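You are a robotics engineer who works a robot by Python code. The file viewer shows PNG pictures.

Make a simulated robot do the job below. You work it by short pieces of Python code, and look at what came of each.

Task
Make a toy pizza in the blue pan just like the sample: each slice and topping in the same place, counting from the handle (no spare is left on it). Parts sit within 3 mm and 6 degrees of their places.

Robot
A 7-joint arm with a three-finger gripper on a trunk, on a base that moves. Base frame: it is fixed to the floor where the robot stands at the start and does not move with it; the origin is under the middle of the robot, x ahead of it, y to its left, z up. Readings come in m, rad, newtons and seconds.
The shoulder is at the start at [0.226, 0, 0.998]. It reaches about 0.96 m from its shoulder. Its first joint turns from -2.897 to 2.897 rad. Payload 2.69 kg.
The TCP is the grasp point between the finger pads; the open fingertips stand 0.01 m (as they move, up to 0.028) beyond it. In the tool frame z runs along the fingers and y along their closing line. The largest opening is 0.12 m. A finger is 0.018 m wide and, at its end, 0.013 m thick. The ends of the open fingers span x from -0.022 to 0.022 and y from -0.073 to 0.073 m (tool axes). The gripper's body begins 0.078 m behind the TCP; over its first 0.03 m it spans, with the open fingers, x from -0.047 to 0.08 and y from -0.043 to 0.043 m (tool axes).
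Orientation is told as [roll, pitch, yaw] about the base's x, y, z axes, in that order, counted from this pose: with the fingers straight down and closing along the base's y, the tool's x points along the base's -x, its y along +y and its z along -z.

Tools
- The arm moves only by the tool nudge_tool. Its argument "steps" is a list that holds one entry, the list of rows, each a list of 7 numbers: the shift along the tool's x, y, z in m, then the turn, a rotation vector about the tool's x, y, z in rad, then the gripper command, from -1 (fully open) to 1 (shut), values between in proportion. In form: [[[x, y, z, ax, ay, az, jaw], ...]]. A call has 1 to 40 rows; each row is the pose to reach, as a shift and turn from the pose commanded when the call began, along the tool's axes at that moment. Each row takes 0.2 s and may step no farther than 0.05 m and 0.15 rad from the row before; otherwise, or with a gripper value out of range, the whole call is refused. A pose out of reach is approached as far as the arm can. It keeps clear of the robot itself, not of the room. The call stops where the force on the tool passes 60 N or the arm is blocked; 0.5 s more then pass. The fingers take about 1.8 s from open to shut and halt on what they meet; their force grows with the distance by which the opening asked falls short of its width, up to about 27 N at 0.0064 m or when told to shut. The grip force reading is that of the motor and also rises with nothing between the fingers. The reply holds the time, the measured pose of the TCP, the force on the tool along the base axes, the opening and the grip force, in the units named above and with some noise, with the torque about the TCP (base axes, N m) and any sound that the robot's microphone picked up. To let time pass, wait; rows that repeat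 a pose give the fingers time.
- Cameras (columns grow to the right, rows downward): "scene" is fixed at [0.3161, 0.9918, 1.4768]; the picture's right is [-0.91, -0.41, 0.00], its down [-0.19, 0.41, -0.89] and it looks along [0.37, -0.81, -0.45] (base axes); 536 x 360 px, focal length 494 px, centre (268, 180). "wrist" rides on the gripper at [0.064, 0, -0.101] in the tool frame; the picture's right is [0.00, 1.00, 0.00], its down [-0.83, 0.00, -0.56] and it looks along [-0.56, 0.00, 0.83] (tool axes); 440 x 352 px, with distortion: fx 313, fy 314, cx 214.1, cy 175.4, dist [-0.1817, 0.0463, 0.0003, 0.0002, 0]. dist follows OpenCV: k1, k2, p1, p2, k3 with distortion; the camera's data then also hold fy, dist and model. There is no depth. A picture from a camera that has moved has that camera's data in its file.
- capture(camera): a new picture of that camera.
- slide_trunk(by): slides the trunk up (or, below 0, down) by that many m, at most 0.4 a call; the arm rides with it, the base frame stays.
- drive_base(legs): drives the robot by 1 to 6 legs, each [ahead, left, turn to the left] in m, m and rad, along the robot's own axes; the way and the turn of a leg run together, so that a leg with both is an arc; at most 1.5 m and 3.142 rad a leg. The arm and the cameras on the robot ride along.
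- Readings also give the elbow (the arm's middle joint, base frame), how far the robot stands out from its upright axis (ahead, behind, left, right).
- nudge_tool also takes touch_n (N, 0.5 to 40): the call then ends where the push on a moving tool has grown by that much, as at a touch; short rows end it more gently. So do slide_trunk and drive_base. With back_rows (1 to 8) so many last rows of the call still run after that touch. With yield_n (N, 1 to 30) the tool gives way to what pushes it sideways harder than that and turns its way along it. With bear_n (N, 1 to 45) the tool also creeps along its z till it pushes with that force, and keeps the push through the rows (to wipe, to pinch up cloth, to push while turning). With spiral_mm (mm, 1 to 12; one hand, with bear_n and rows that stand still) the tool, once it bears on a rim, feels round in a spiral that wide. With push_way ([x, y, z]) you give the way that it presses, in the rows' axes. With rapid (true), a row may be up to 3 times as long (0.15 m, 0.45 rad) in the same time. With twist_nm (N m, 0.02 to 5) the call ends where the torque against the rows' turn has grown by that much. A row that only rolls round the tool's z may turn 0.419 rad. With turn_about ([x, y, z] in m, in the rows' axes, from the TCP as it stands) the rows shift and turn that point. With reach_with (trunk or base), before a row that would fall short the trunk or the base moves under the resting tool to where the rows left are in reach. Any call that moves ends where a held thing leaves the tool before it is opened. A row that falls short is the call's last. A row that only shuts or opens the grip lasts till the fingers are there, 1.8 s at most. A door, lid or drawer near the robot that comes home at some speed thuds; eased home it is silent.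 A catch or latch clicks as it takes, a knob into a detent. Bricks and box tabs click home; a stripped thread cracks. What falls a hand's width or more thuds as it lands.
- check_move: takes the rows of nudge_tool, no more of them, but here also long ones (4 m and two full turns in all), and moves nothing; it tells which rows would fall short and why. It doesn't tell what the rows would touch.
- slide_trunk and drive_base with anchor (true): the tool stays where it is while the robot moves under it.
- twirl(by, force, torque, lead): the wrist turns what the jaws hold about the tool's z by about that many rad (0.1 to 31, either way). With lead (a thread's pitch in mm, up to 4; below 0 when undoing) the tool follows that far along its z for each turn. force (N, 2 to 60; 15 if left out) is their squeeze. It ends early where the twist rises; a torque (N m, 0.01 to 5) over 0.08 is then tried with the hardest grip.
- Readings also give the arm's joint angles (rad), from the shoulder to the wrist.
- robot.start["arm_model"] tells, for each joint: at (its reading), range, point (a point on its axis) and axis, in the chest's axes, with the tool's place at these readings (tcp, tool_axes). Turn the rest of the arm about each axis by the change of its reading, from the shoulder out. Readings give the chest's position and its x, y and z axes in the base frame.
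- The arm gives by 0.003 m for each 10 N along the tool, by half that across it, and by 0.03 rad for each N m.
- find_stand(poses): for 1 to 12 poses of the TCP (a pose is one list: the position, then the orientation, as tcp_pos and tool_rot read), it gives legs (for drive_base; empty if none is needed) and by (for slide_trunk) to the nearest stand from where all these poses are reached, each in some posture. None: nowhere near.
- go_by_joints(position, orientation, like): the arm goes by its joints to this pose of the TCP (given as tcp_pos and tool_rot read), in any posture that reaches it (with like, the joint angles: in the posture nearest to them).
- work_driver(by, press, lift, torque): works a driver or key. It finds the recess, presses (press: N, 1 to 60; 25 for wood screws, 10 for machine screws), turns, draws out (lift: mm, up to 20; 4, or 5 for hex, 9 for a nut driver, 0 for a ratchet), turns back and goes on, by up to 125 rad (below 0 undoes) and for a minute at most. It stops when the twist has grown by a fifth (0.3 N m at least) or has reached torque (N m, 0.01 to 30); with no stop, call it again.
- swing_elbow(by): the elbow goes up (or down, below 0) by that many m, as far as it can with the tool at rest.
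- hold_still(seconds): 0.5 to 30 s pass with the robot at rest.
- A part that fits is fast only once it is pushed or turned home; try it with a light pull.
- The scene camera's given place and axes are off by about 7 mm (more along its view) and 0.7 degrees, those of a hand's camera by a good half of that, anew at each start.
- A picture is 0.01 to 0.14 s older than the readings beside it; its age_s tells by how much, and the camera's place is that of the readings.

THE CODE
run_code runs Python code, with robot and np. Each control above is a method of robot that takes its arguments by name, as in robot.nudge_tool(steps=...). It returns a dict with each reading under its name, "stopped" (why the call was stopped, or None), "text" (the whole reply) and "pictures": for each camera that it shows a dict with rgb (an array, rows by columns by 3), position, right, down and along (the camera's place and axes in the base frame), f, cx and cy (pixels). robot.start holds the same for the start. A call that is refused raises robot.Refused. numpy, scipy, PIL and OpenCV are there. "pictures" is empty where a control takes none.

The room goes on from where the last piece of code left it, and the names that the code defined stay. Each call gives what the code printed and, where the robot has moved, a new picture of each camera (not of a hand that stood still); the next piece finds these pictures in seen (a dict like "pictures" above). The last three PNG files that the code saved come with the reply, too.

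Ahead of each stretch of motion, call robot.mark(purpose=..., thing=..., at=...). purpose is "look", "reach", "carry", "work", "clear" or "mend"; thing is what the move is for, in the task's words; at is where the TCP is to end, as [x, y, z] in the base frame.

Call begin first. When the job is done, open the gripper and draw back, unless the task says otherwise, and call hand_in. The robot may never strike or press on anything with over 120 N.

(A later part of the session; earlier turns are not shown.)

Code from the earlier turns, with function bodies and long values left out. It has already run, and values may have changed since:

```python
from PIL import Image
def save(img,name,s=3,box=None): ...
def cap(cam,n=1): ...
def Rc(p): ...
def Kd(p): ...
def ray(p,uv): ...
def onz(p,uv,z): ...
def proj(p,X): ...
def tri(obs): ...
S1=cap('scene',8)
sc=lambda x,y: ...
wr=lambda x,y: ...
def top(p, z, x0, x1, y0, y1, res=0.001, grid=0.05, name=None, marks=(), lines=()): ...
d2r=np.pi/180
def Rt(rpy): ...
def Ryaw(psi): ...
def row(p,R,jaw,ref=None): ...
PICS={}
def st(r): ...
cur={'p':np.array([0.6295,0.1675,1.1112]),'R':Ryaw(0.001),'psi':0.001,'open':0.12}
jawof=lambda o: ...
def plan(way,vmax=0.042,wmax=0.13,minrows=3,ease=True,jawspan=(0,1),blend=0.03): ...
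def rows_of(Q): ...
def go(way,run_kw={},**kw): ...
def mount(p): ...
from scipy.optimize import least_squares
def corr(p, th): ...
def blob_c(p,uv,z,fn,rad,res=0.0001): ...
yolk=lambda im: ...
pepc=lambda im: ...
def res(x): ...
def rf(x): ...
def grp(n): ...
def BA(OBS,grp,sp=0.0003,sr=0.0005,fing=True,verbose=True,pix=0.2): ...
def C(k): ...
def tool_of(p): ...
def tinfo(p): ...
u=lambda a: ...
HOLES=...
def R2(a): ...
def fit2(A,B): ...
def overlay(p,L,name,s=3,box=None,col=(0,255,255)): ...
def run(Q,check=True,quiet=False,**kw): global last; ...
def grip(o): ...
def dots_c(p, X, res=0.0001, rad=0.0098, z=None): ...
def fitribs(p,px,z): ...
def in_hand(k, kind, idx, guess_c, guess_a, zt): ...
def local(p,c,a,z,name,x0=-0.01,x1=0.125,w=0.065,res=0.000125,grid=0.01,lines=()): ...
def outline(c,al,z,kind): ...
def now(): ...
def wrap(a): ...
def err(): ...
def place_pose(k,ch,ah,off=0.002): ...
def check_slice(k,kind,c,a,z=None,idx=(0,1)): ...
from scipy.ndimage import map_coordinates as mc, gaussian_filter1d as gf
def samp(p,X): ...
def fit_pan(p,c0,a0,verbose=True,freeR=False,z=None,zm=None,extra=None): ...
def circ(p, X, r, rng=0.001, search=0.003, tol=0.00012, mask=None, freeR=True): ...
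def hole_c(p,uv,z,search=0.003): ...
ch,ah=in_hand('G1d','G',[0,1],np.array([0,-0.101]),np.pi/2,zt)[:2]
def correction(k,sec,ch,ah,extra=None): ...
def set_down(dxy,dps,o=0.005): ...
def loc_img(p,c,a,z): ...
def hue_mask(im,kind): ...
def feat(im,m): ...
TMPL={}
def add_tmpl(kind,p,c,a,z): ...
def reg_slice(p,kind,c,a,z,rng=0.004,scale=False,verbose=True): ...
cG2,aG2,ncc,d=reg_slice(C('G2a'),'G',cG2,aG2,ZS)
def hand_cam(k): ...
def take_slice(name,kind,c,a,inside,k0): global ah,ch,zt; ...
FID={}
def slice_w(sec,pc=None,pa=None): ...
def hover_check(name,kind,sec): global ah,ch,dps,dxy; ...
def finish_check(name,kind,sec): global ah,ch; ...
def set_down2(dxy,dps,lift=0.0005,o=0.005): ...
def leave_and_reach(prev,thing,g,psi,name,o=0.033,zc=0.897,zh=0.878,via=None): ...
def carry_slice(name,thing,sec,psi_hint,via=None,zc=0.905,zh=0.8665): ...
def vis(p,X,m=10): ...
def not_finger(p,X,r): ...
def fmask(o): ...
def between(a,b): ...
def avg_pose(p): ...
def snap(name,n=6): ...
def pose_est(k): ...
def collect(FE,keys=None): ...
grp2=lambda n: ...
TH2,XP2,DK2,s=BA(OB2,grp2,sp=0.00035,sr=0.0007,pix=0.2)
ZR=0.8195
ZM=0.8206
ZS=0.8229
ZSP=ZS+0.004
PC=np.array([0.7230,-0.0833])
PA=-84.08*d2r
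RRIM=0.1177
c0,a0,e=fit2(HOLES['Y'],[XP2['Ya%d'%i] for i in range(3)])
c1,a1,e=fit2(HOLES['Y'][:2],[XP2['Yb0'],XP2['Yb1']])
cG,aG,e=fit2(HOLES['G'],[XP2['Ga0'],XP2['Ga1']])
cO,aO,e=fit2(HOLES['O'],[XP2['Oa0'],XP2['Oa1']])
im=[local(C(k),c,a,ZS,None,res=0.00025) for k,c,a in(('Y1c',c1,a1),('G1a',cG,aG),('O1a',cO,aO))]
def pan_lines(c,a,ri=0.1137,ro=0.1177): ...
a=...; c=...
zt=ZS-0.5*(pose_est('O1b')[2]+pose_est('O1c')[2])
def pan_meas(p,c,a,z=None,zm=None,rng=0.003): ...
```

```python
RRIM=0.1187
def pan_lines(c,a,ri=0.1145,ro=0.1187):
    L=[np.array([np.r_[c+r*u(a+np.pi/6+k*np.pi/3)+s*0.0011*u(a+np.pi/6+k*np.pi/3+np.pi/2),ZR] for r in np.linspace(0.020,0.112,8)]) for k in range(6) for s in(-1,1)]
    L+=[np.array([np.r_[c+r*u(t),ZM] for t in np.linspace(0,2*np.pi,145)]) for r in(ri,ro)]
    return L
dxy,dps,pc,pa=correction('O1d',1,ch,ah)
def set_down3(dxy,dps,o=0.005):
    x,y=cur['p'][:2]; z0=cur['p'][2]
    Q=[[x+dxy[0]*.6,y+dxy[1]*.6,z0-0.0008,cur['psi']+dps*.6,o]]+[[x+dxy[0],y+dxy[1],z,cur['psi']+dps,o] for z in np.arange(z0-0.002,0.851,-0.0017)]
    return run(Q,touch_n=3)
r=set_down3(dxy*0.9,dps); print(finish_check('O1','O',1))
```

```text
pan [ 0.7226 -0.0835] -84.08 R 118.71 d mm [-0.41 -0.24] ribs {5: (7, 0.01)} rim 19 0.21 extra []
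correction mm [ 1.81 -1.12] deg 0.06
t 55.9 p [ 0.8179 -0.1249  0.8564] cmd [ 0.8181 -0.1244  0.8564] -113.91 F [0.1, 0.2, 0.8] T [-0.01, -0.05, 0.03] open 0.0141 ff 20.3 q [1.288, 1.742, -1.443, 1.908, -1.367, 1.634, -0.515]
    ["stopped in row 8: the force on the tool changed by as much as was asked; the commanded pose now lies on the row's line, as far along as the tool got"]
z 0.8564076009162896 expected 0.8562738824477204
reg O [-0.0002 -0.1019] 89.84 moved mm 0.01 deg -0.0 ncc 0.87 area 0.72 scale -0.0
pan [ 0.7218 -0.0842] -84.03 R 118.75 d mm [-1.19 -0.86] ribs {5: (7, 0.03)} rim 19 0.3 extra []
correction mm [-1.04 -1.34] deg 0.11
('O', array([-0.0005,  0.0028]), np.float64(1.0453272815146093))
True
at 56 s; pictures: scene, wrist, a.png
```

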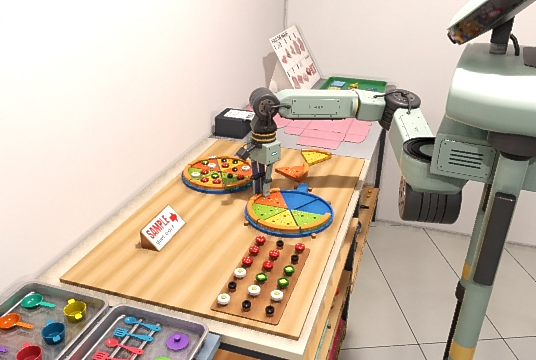

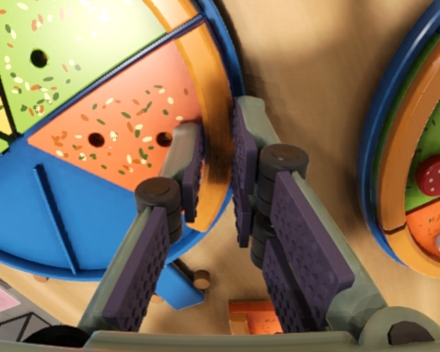

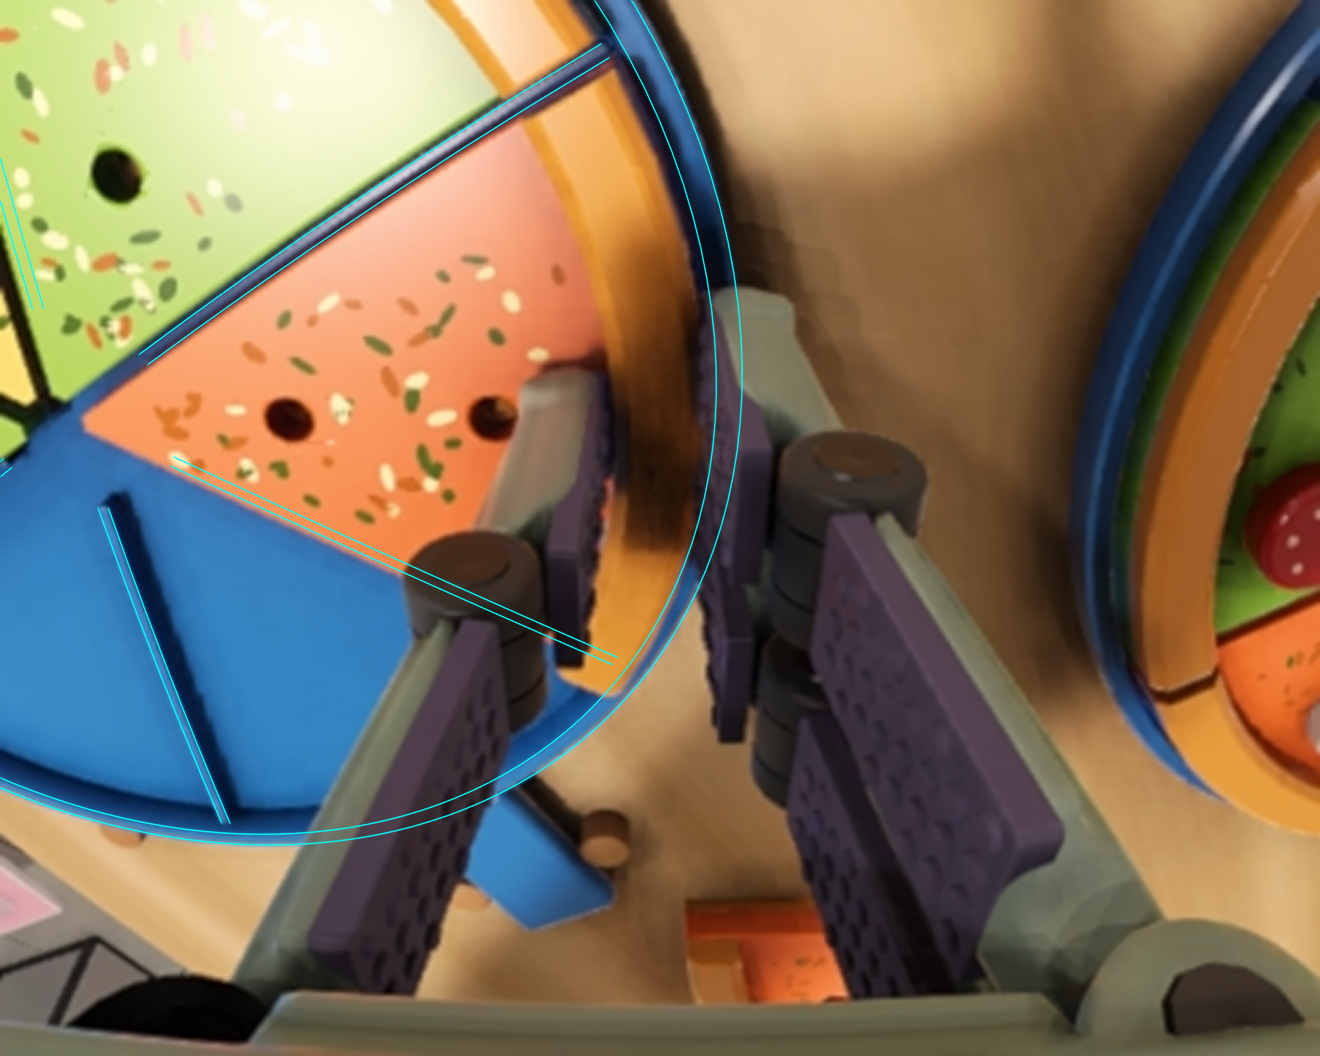

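```python
cl={'Ya0':(222,508),'Ya1':(222,548),'Ya2':(159,537),'Ga0':(521,449),'Ga1':(523,481),'Oa0':(406,615),'Oa1':(436,578),'Gb0':(453,307),'Gb1':(473,286),'r00':(879,465),'r11':(775,492),'r12':(752,536),'r20':(722,436),'r21':(697,477),'r22':(670,520)}
Xs=[XP2[k] for k in cl]+[np.r_[PC,ZR]]; Us=[sc(*v) for v in cl.values()]+[sc(836,323)]
o=least_squares(lambda th:np.r_[((proj(corr(S1,th),Xs)-Us)/0.4).ravel(),th[:3]/0.012,th[3:]/0.008],np.zeros(6),x_scale=1e-3,loss='soft_l1'); THS=o.x; print(THS,np.round(o.fun*.4,1))
Sx=cap('scene',6)
top(corr(S1,THS),ZS,0.66,0.90,-0.50,-0.16,0.0003,grid=0.02,name='a.png')
top(C('O1d'),ZS,0.66,0.90,-0.50,-0.16,0.0003,grid=0.02,name='b.png');
```

```text
[ 0.0056  0.0109 -0.0171  0.0002 -0.0085  0.0094] [-0.1 -0.1 -0.1  0.2  0.1 -0.2 -0.2  0.2 -0.3  0.1  0.1  0.3  0.1  0.1  0.6  0.3  0.1 -0.2 -0.1  0.   0.4 -0.1 -0.1  0.   0.1 -0.5 -0.1 -0.5 -0.1
 -0.3 -0.1  0.7  0.2  0.4 -0.6  0.  -0.4  0.5]
at 56 s; pictures: a.png, b.png
```

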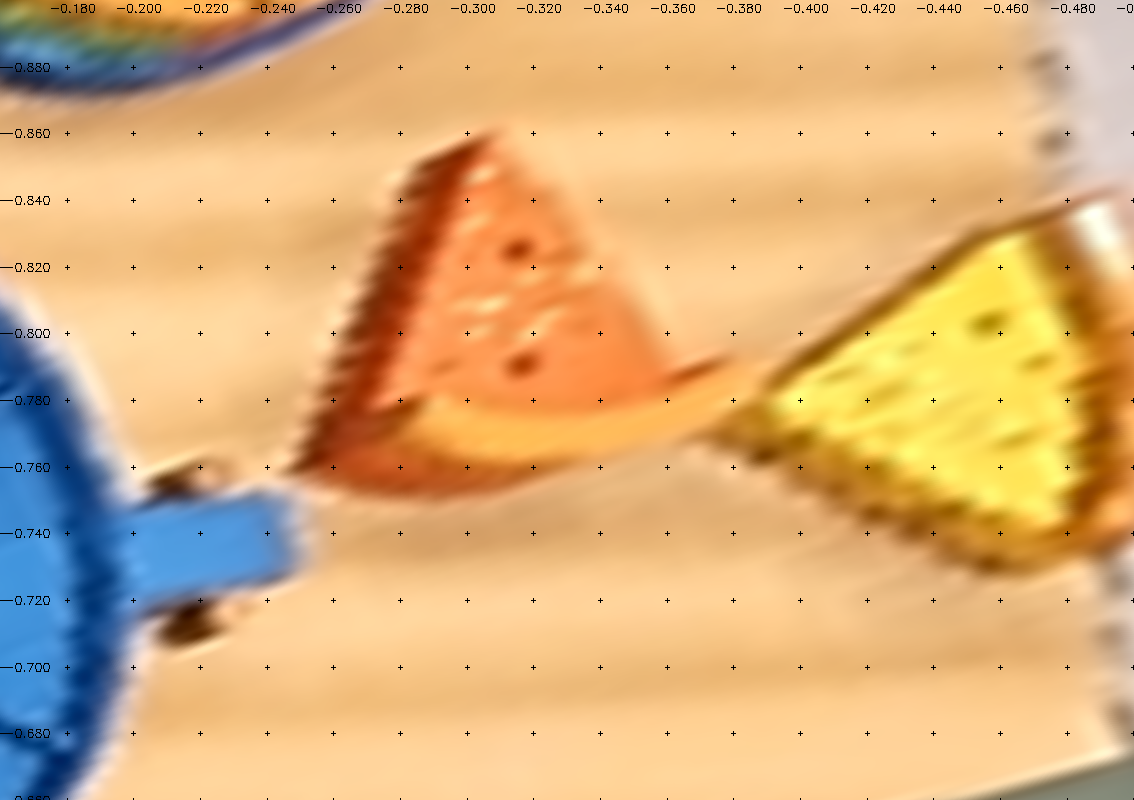

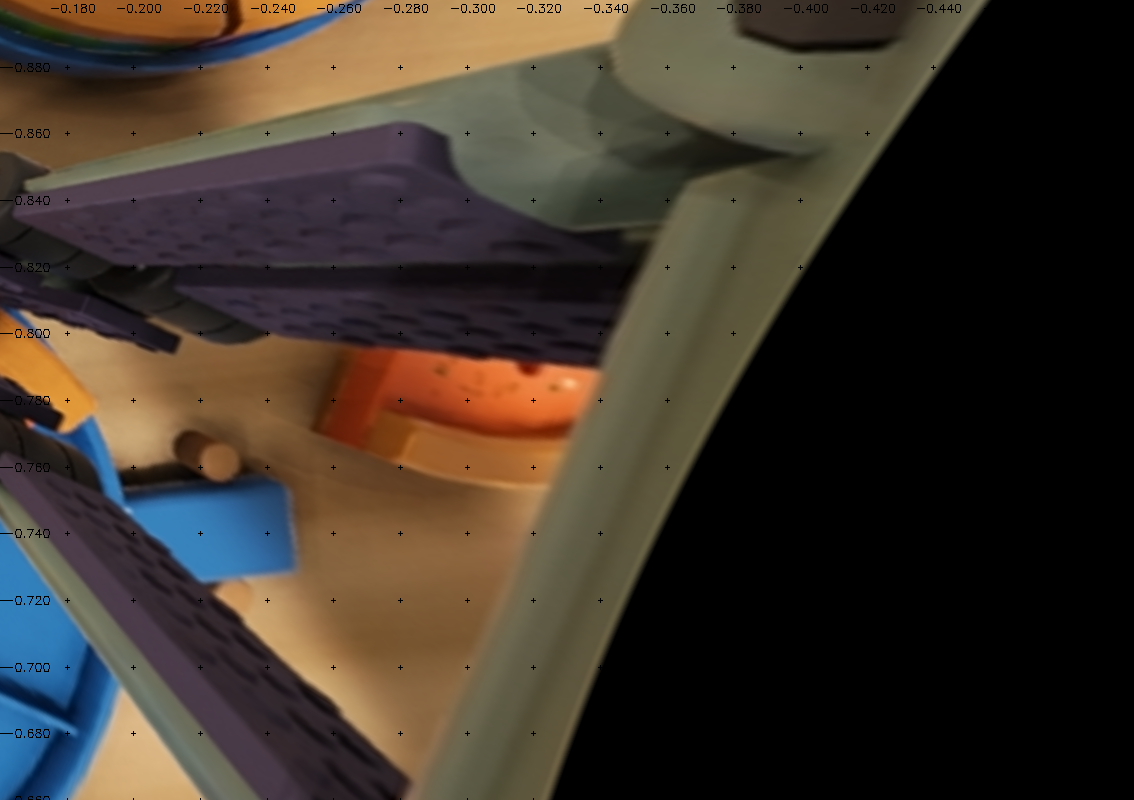

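```python
def push_home(thing,d):
    p=cur['p'].copy(); robot.mark(purpose='work',thing=thing,at=[p[0]+d[0],p[1]+d[1],p[2]])
    return run([[p[0]+d[0]*.6,p[1]+d[1]*.6,p[2],cur['psi'],cur['open']],[p[0]+d[0],p[1]+d[1],p[2],cur['psi'],cur['open']]])
r=push_home('orange slice',[-0.0013,-0.0001])
snap('O1f'); pc,pa=fit_pan(C('O1f'),PC,PA); t_,e_=tinfo(PICS['O1f']); print('slice vs PC',(t_[:2]+R2(e_[2]*d2r)@ch-PC)*1e3,'vs fit',(t_[:2]+R2(e_[2]*d2r)@ch-pc)*1e3)
FID[1]=('O',R2(-PA)@(t_[:2]+R2(e_[2]*d2r)@ch-0.5*(PC+pc)),FID[1][2])
cO2=np.array([0.867,-0.3125]); aO2=184.5*d2r; RG2=0.1008
g=cO2+RG2*u(aO2); psi=wrap(aO2+np.pi/2)
P=leave_and_reach('orange slice','second orange slice',g,psi,'O2',o=0.035)
cO2,aO2,ncc,d=reg_slice(C('O2a'),'O',cO2,aO2,ZS,rng=0.006)
overlay(C('O2a'),outline(cO2,aO2,ZS,'O'),'a.png',3)
```

```text
t 56.5 p [ 0.816  -0.1237  0.8559] cmd [ 0.8168 -0.1245  0.8564] -113.91 F [0.4, 0.2, 0.4] T [0.01, 0.01, -0.01] open 0.0141 ff 19.7 q [1.293, 1.742, -1.442, 1.916, -1.367, 1.632, -0.513]
pan [ 0.7215 -0.0829] -84.12 R 118.79 d mm [-1.46  0.4 ] ribs {5: (7, 0.03)} rim 24 0.31 extra []
slice vs PC [-0.6552  1.0148] vs fit [0.8016 0.6173]
t 57.3 p [ 0.8159 -0.1238  0.8559] cmd [ 0.8168 -0.1245  0.8564] -113.91 F [-0.2, -0.3, 0.2] T [-0.01, 0.0, 0.03] open 0.0353 ff 0.0 q [1.293, 1.742, -1.442, 1.916, -1.365, 1.632, -0.513]
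    ['mean force: [0.28, 0.1, -0.29]']
t 59.5 p [ 0.7656 -0.3198  0.8765] cmd [ 0.7665 -0.3204  0.878 ] -85.5 F [0.6, 0.1, 0.9] T [0.02, -0.05, -0.02] open 0.0353 ff 0.1 q [1.585, 1.723, -1.414, 1.702, -1.4, 1.7, -1.506]
reg O [ 0.8671 -0.3095] 187.17 moved mm 0.56 deg 2.67 ncc 0.85 area 0.6 scale -0.0
at 60 s; pictures: scene, wrist, a.png
```

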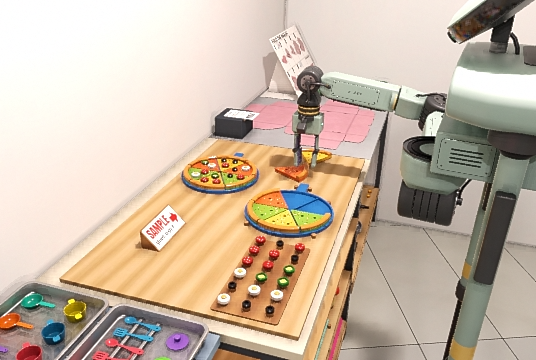

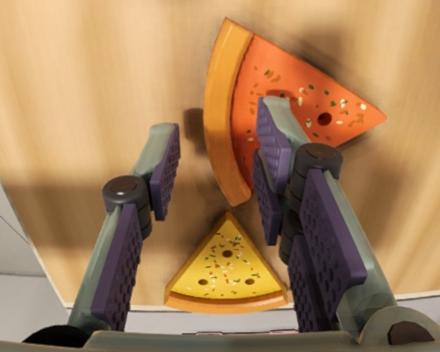

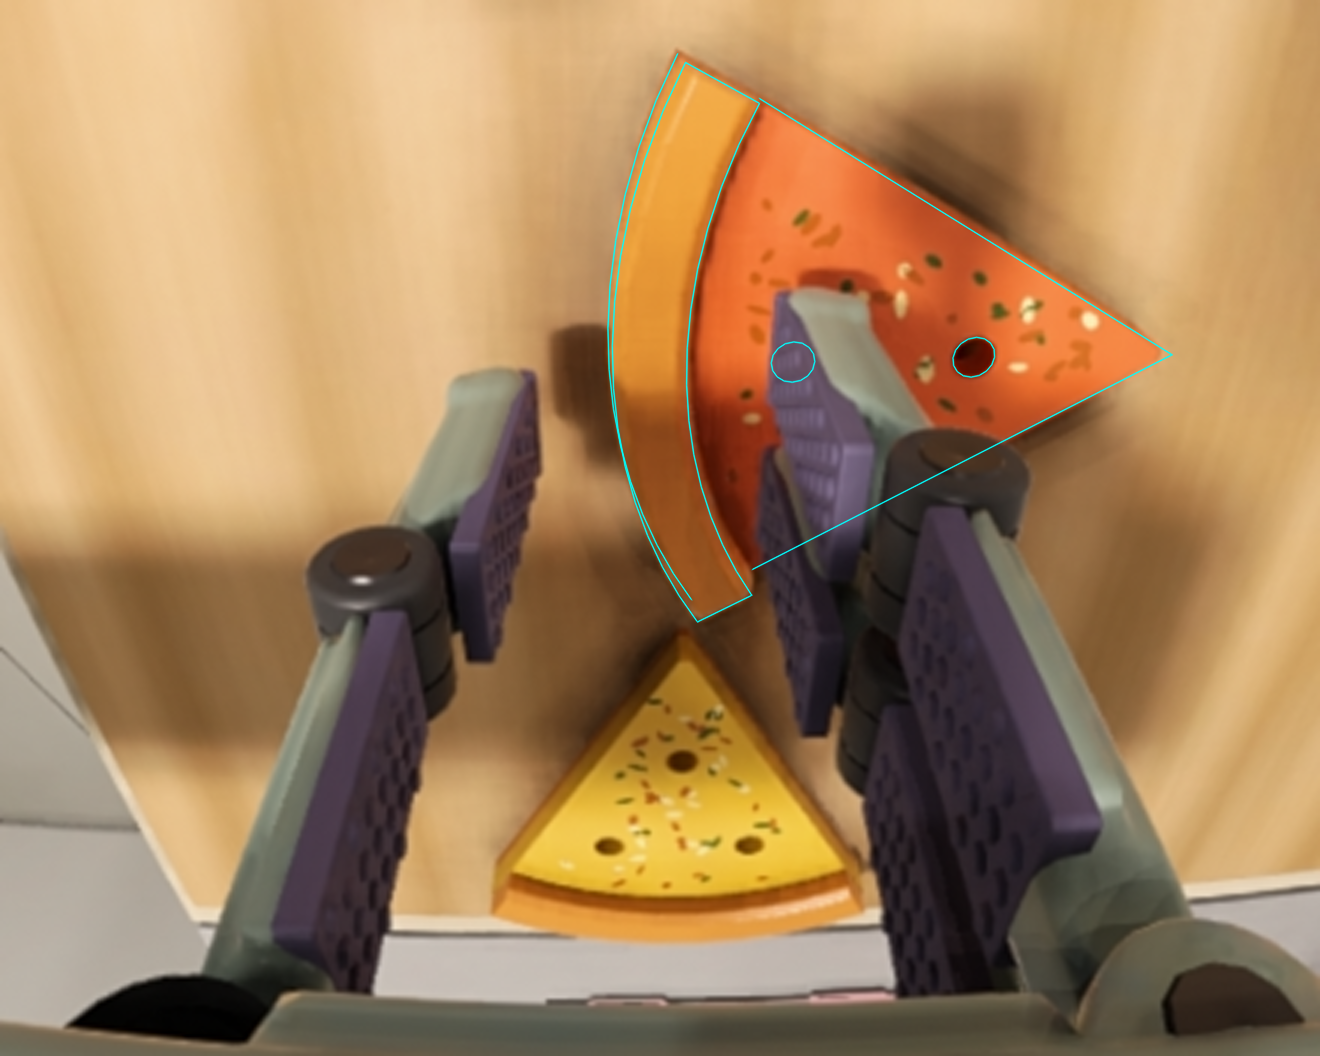

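```python
hs=[hole_c(C('O2a'),wr(*v),ZS)[0] for v in((681,762),(749,846),(609,847))]
cY2,aY2,e=fit2(HOLES['Y'],hs); print(cY2,aY2/d2r,e)
if take_slice('O2','O',cO2,aO2,True,'O2a'):
    carry_slice('O2','second orange slice',5,-54*d2r)
    hover_check('O2','O',5)
```

```text
[ 0.7786 -0.3869] -85.36909953667426 [[ 0.04  0.08]
 [ 0.04  0.01]
 [-0.08 -0.08]]
approach corr [ 2.1 -1.8] 2.75
t 60.6 p [ 0.7672 -0.3213  0.8519] cmd [ 0.7686 -0.3222  0.8527] -82.75 F [-0.2, 0.1, 0.7] T [0.02, 0.03, -0.02] open 0.0353 ff 0.1 q [1.581, 1.691, -1.449, 1.707, -1.436, 1.674, -1.555]
reg O [ 0.867 -0.309] 187.17 moved mm 0.49 deg 0.01 ncc 0.77 area 0.53 scale -0.0
t 61.6 p [ 0.7671 -0.3213  0.8519] cmd [ 0.7686 -0.3222  0.8527] -82.75 F [-0.5, -0.5, -0.2] T [0.01, 0.02, -0.03] open 0.0159 ff 26.6 q [1.581, 1.691, -1.449, 1.709, -1.436, 1.674, -1.555]
    ['mean force: [-0.1, -0.1, 0.09]']
reg O [-0.0001  0.1004] -90.07 moved mm 0.43 deg -0.07 ncc 0.82 area 0.59 scale 0.0
zt -0.029484458410980796
[ 0.6404 -0.1435] -54.006991787050275
t 64.7 p [ 0.6386 -0.1422  0.8676] cmd [ 0.6404 -0.1435  0.8665] -54.01 F [-0.5, -0.3, -0.2] T [0.01, 0.01, -0.06] open 0.0159 ff 27.3 q [1.789, 1.742, -1.279, 2.398, -1.239, 1.637, -1.55]
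reg O [-0.0001  0.1004] -90.07 moved mm 0.02 deg -0.0 ncc 0.86 area 0.56 scale 0.0
pan [ 0.7232 -0.082 ] -84.03 R 118.76 d mm [0.19 1.27] ribs {0: (5, 0.01)} rim 6 0.03 extra []
correction mm [ 1.98 -0.19] deg 0.21
reg G [ 0.721  -0.0824] -204.02 moved mm 2.02 deg 0.15 ncc 0.96 area 0.64 scale 0.0
   sector 4 in pan frame [ 0.11 -2.2 ] -119.99 stored [-0.59 -0.42]
reg O [ 0.7225 -0.0822] -24.1 moved mm 1.23 deg 0.04 ncc 0.95 area 0.7 scale 0.0
   sector 1 in pan frame [ 0.09 -0.73] 59.93 stored [-0.8   0.16]
at 65 s; pictures: scene, wrist, a.png
```

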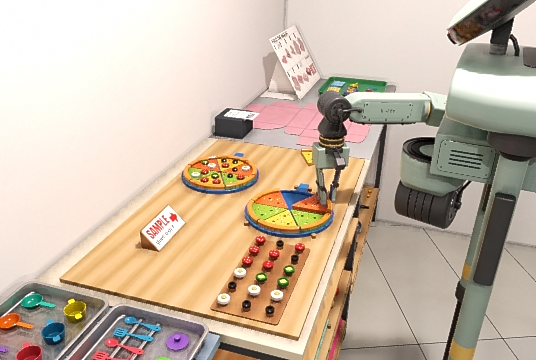

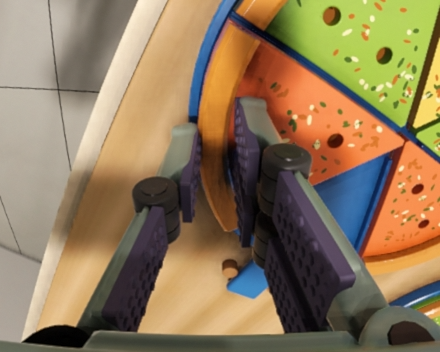

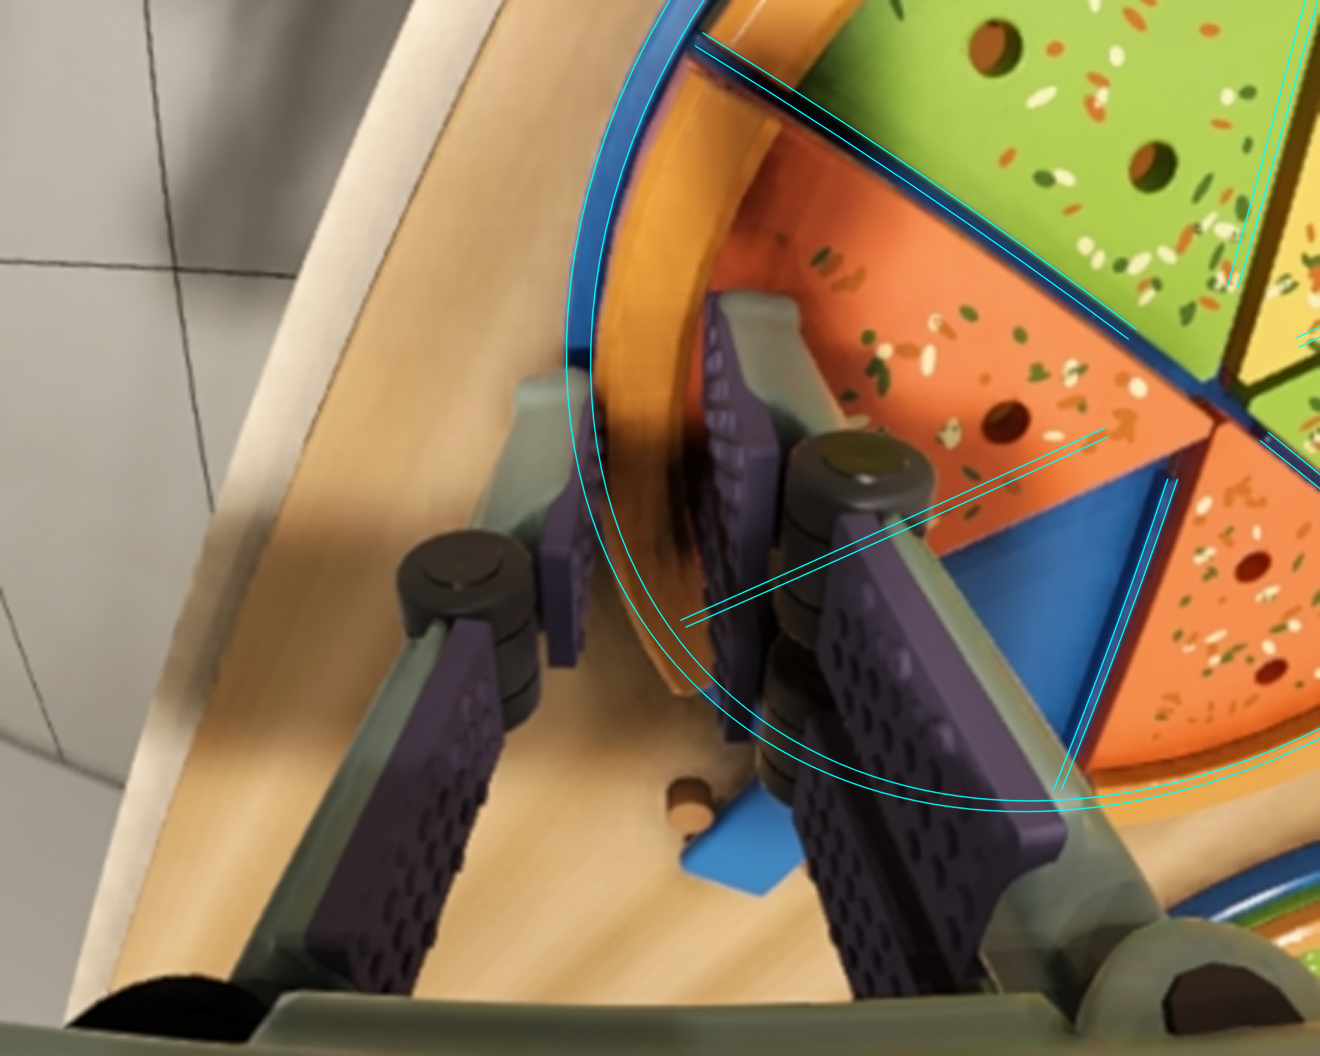

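```python
a=top(C('O1e'),0.816,0.70,0.79,-0.27,-0.17,0.00015,grid=0.01); b=top(C('O1f'),0.816,0.70,0.79,-0.27,-0.17,0.00015,grid=0.01)
Image.fromarray(np.hstack([a,b])).save('a.png')
pc,pa=fit_pan(C('O2d'),PC,PA)
overlay(C('O2d'),[l[[0,-1]][:1] for l in pan_lines(pc,pa)[:12]]+[l[-1:] for l in pan_lines(pc,pa)[:12]],'b.png',6,(180,0,440,200))
```

```text
pan [ 0.7232 -0.082 ] -84.03 R 118.76 d mm [0.19 1.27] ribs {0: (5, 0.01)} rim 6 0.03 extra []
at 65 s; pictures: a.png, b.png
```

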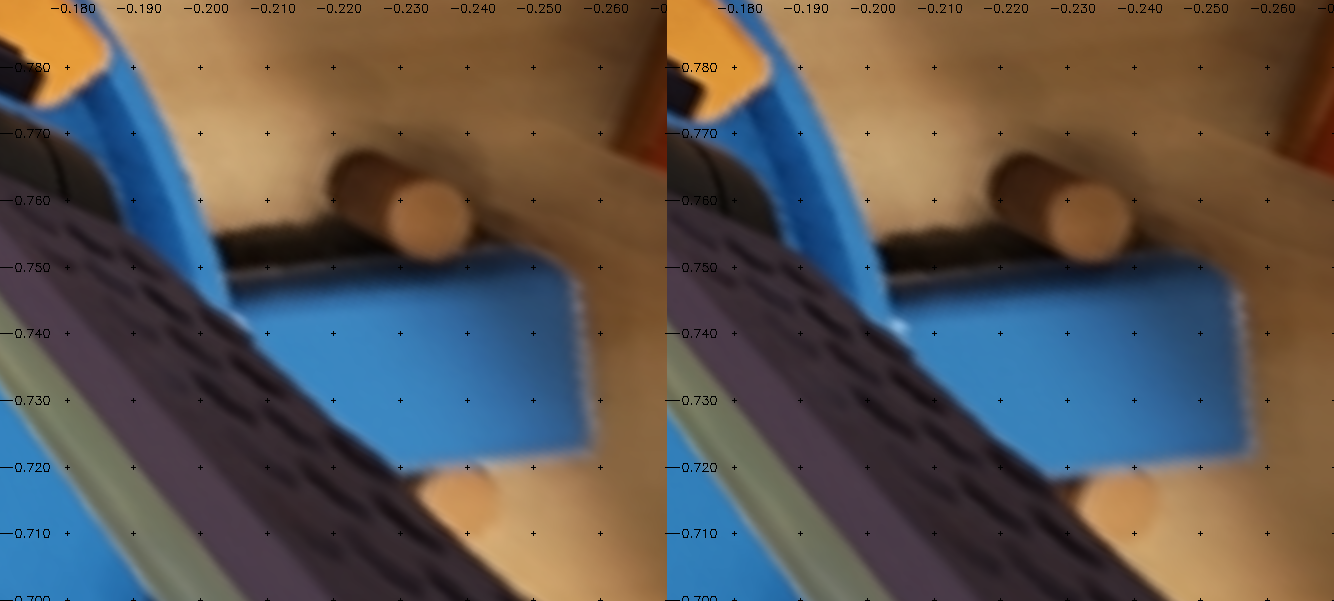

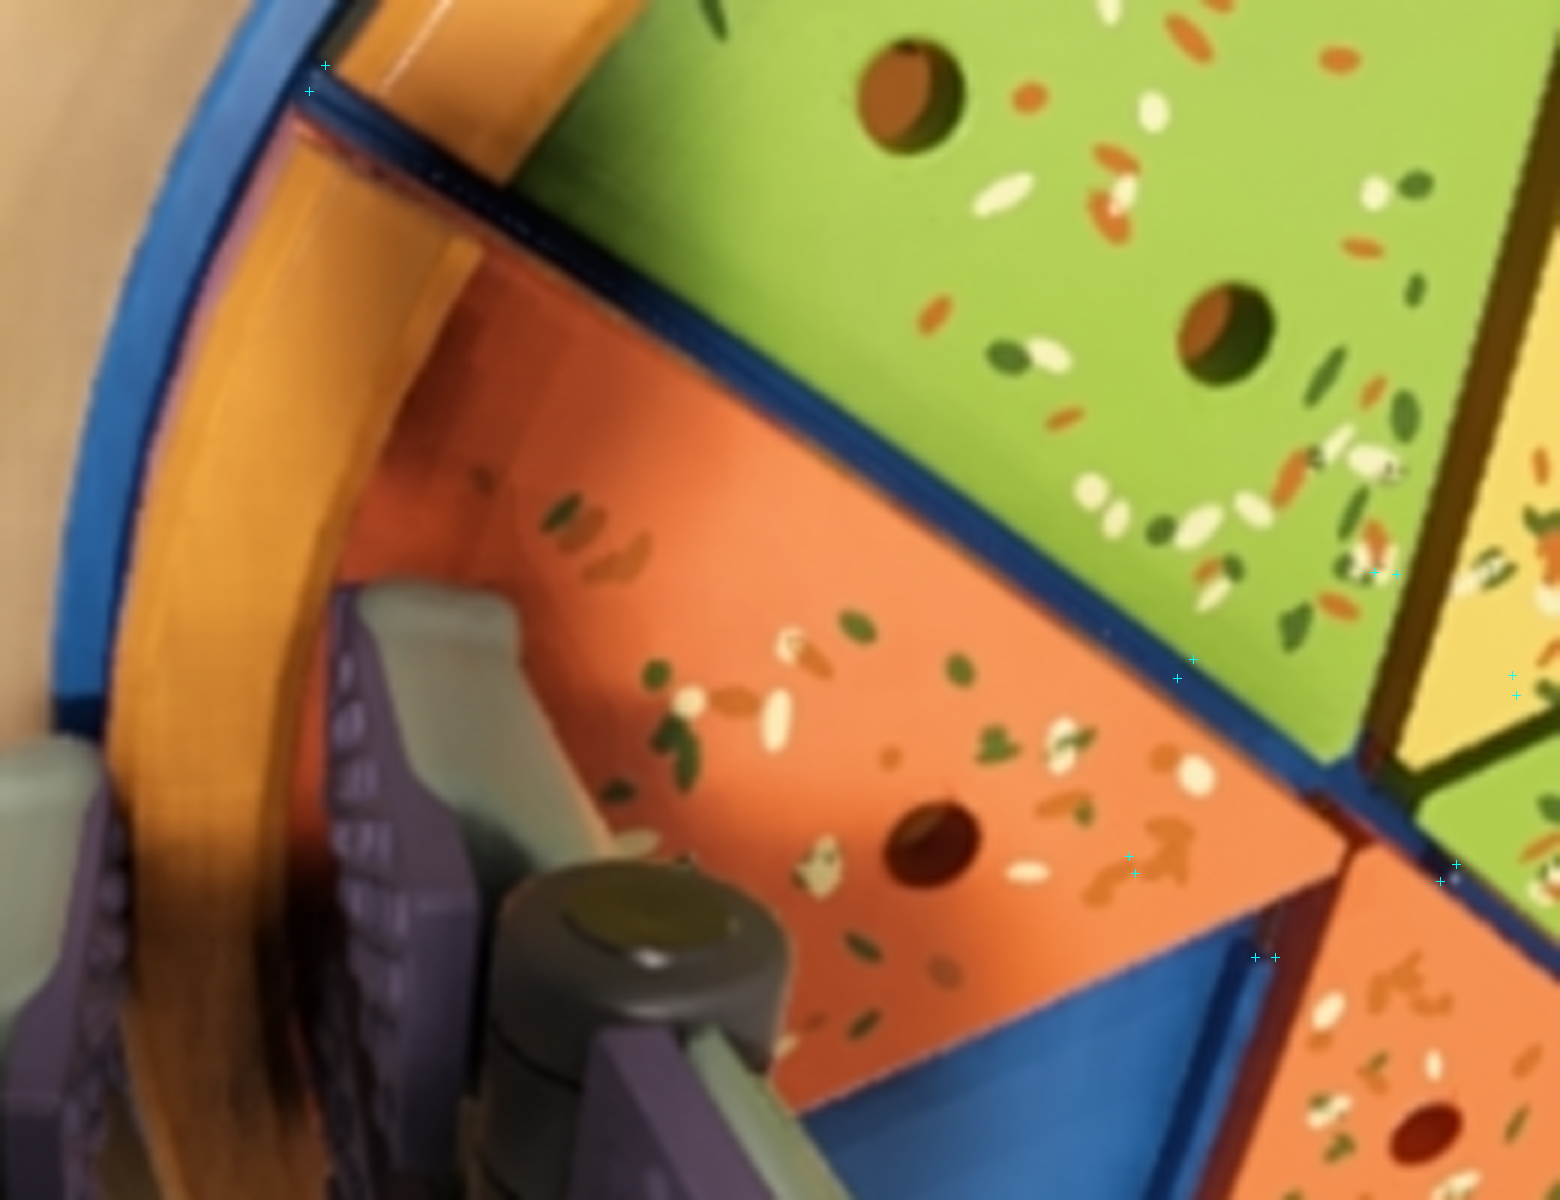

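```python
r=set_down3(dxy*0.8,dps*0.8); print(finish_check('O2','O',5))
```

```text
t 66.2 p [ 0.6399 -0.1437  0.8629] cmd [ 0.642  -0.1437  0.8629] -53.84 F [0.2, 0.5, 1.2] T [-0.03, -0.05, 0.02] open 0.0159 ff 27.3 q [1.785, 1.737, -1.293, 2.398, -1.255, 1.634, -1.557]
    ["stopped in row 5: the force on the tool changed by as much as was asked; the commanded pose now lies on the row's line, as far along as the tool got"]
z 0.8628691054972188 expected 0.8563844584109808
reg O [-0.0001  0.1005] -90.14 moved mm 0.02 deg -0.06 ncc 0.87 area 0.55 scale -0.0
pan [ 0.7238 -0.0842] -84.04 R 118.74 d mm [ 0.85 -0.86] ribs {0: (5, 0.01), 4: (3, 0.01)} rim 5 0.08 extra []
correction mm [ 0.7  -0.67] deg -0.12
('O', array([-0.    , -0.0023]), np.float64(-1.0450385716325128))
False
at 66 s; pictures: scene, wrist, a.png
```

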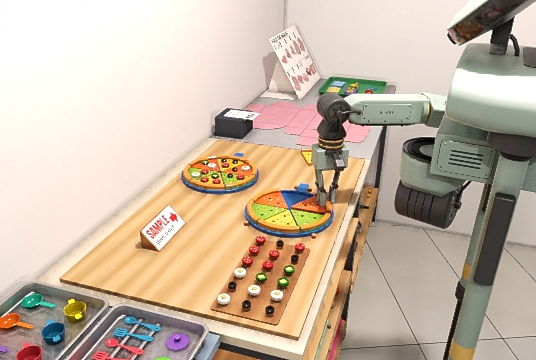

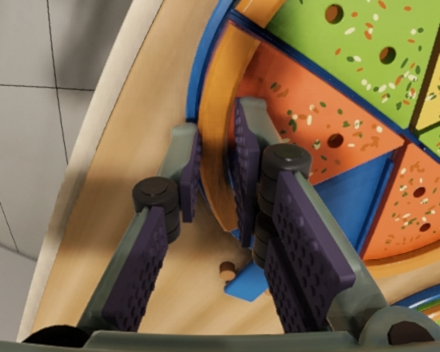

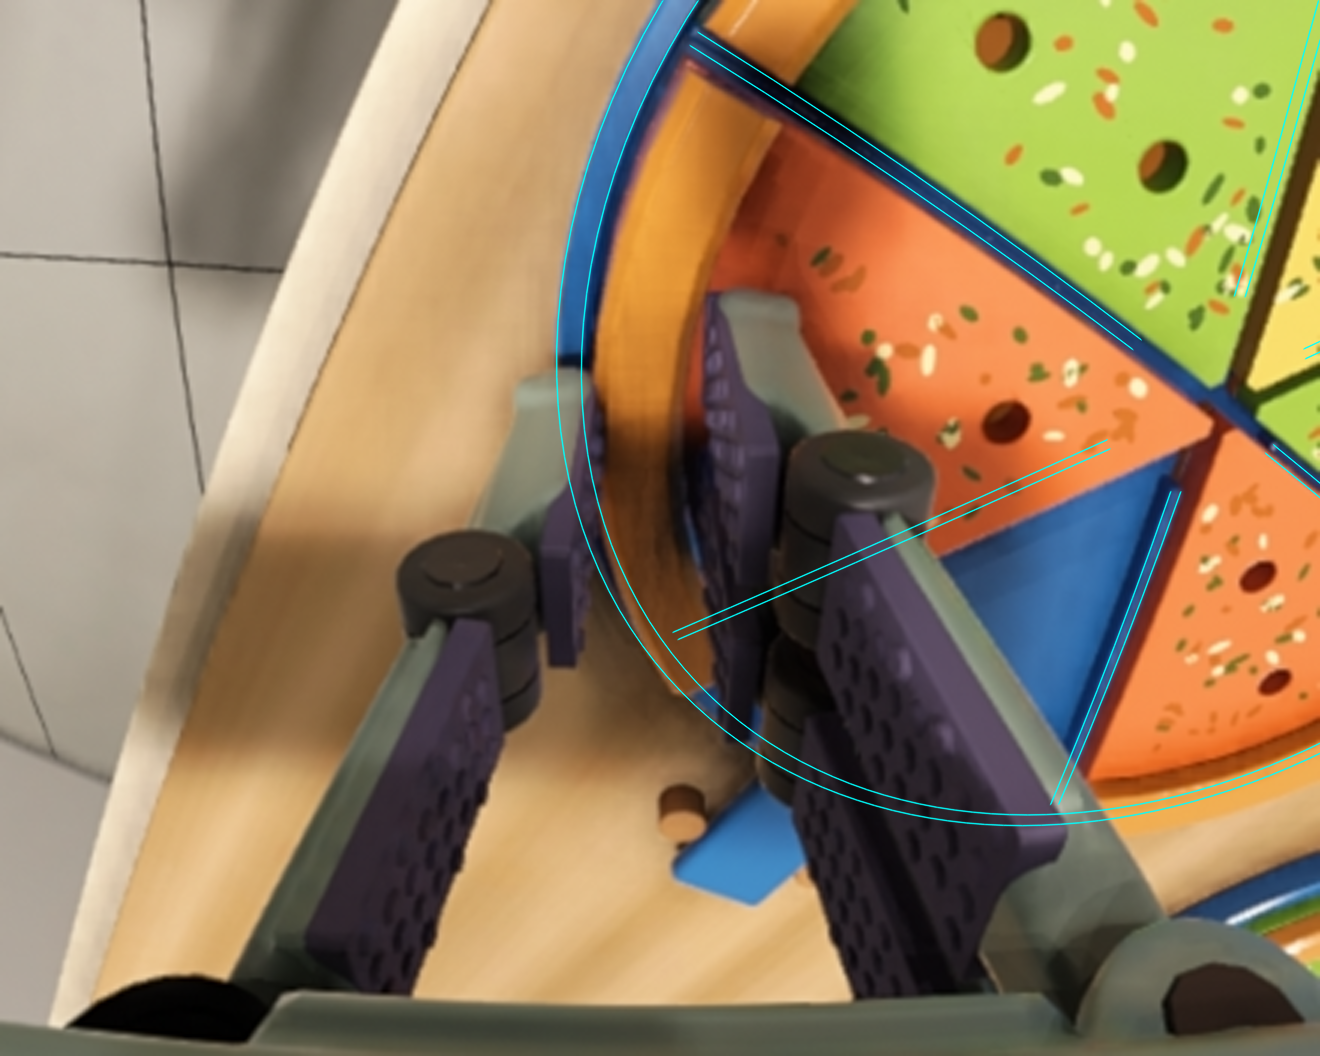

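```python
del FID[5]
x,y=cur['p'][:2]; z0=cur['p'][2]; d=np.array([0.0011,-0.0004])
Q=[[x+d[0]*.6,y+d[1]*.6,z0+0.0002,cur['psi'],0.005],[x+d[0],y+d[1],z0,cur['psi'],0.005]]+[[x+d[0],y+d[1],z,cur['psi'],0.005] for z in np.arange(z0-0.0014,0.851,-0.0016)]
r=run(Q,touch_n=3); print(finish_check('O2','O',5))
```

```text
t 67.7 p [ 0.6411 -0.1431  0.8624] cmd [ 0.642  -0.1437  0.8629] -53.84 F [0.2, 0.1, -0.1] T [-0.07, -0.05, 0.0] open 0.0159 ff 26.8 q [1.782, 1.737, -1.293, 2.395, -1.257, 1.634, -1.557]
    ["stopped in row 5: the force on the tool changed by as much as was asked; the commanded pose now lies on the row's line, as far along as the tool got"]
z 0.8628059248040618 expected 0.8563844584109808
reg O [-0.0001  0.1005] -90.14 moved mm 0.05 deg -0.01 ncc 0.88 area 0.55 scale -0.0
pan [ 0.724  -0.0842] -83.98 R 118.77 d mm [ 0.97 -0.86] ribs {0: (5, 0.02), 4: (2, 0.03)} rim 6 0.11 extra []
correction mm [-0.38 -0.38] deg -0.11
('O', array([ 0.0004, -0.0012]), np.float64(-1.0451971331925036))
False
at 68 s; pictures: scene, wrist, a.png
```

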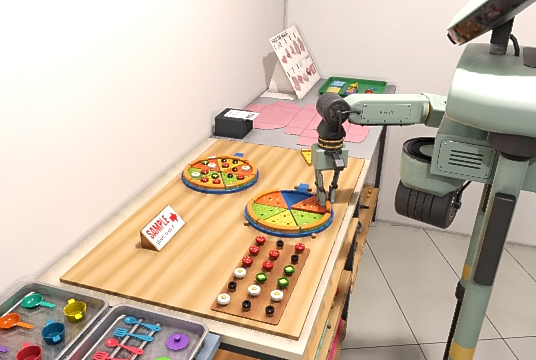

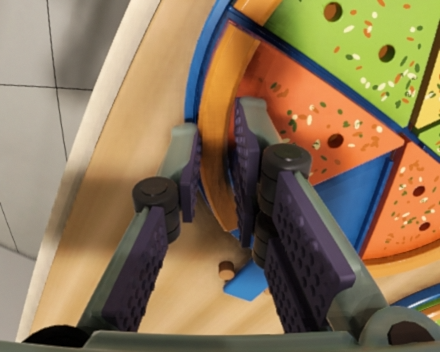

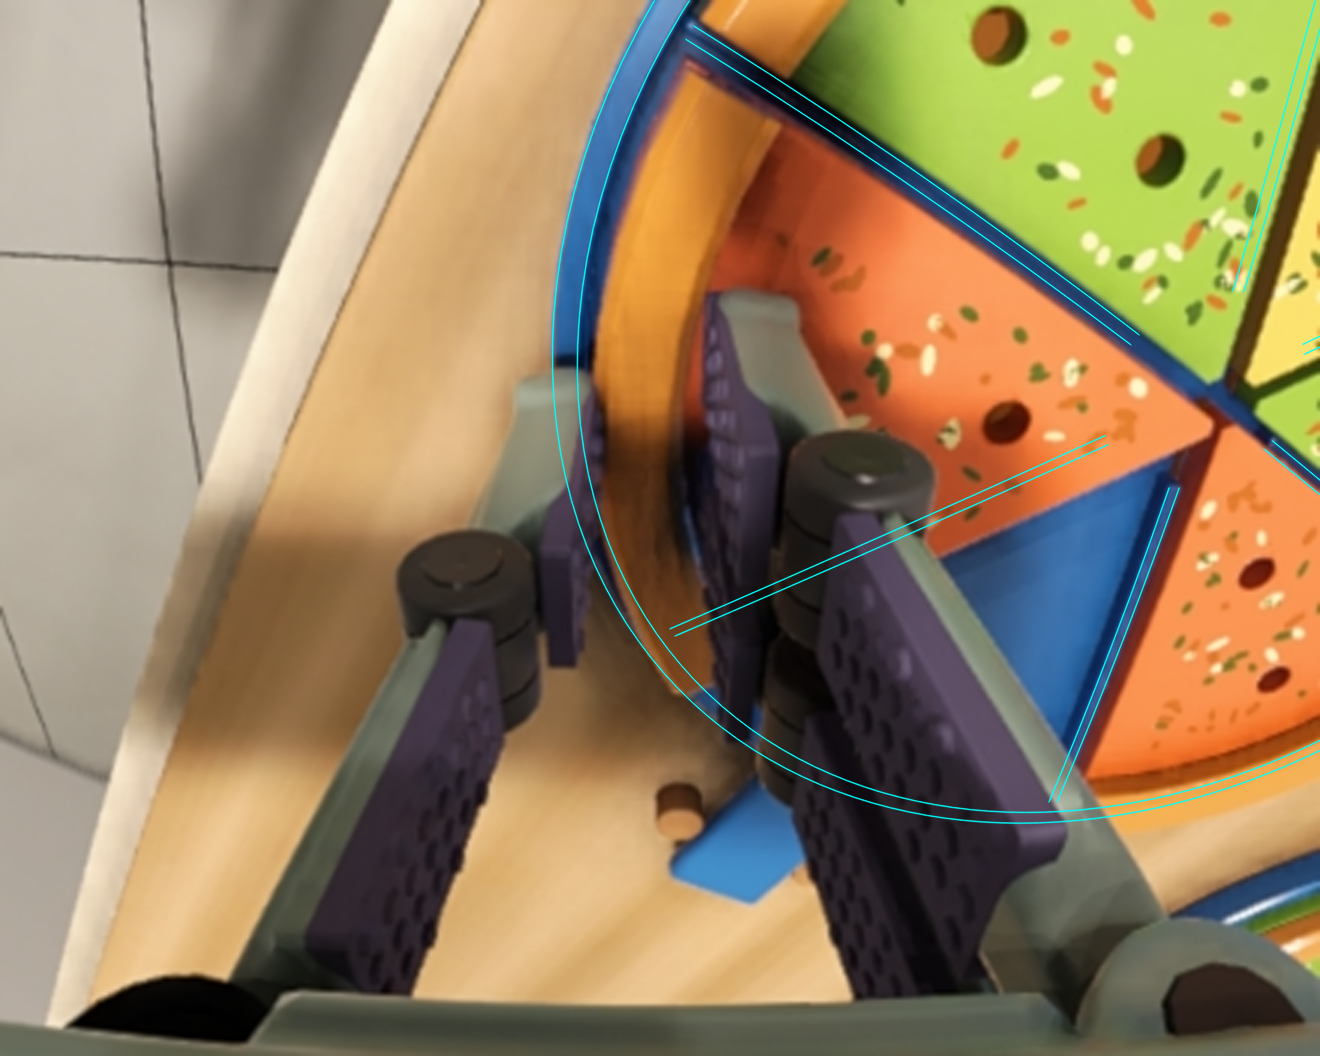

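```python
cur['p']=np.array([x+d[0],y+d[1],0.8628]); FID.pop(5,None)
def side_lines(c,a,z,ts):
    L=[]
    for t in ts:
        for s in(-1,1):
            L.append(np.array([np.r_[c+R2(a)@(np.array([0.0028,0])+r*u(s*np.pi/6)),z-t] for r in np.linspace(0.003,0.107,10)]))
    return L
local(C('O2a'),cY2,aY2,ZS,'a.png',x0=-0.03,x1=0.12,res=0.000125)
local(C('Y1b'),c1,a1,ZS,'b.png',x0=0.06,x1=0.125,res=0.00008)
for k,c,a in(('O2a',cY2,aY2),('Y1b',c1,a1)): print(R2(-a)@(C(k)['position'][:2]-c),C(k)['position'][2]-ZS)
qq=hand_cam('O2e'); local(qq,ch,ah,zt,'c.png',res=0.000125); print(R2(-ah)@(qq['position'][:2]-ch),qq['position'][2]-zt)
```

```text
[-0.1364 -0.0098] 0.15740880669038948
[0.1762 0.0968] 0.13767368972981253
[ 0.102  -0.0686] 0.13301009438465344
at 68 s; pictures: a.png, b.png, c.png
```

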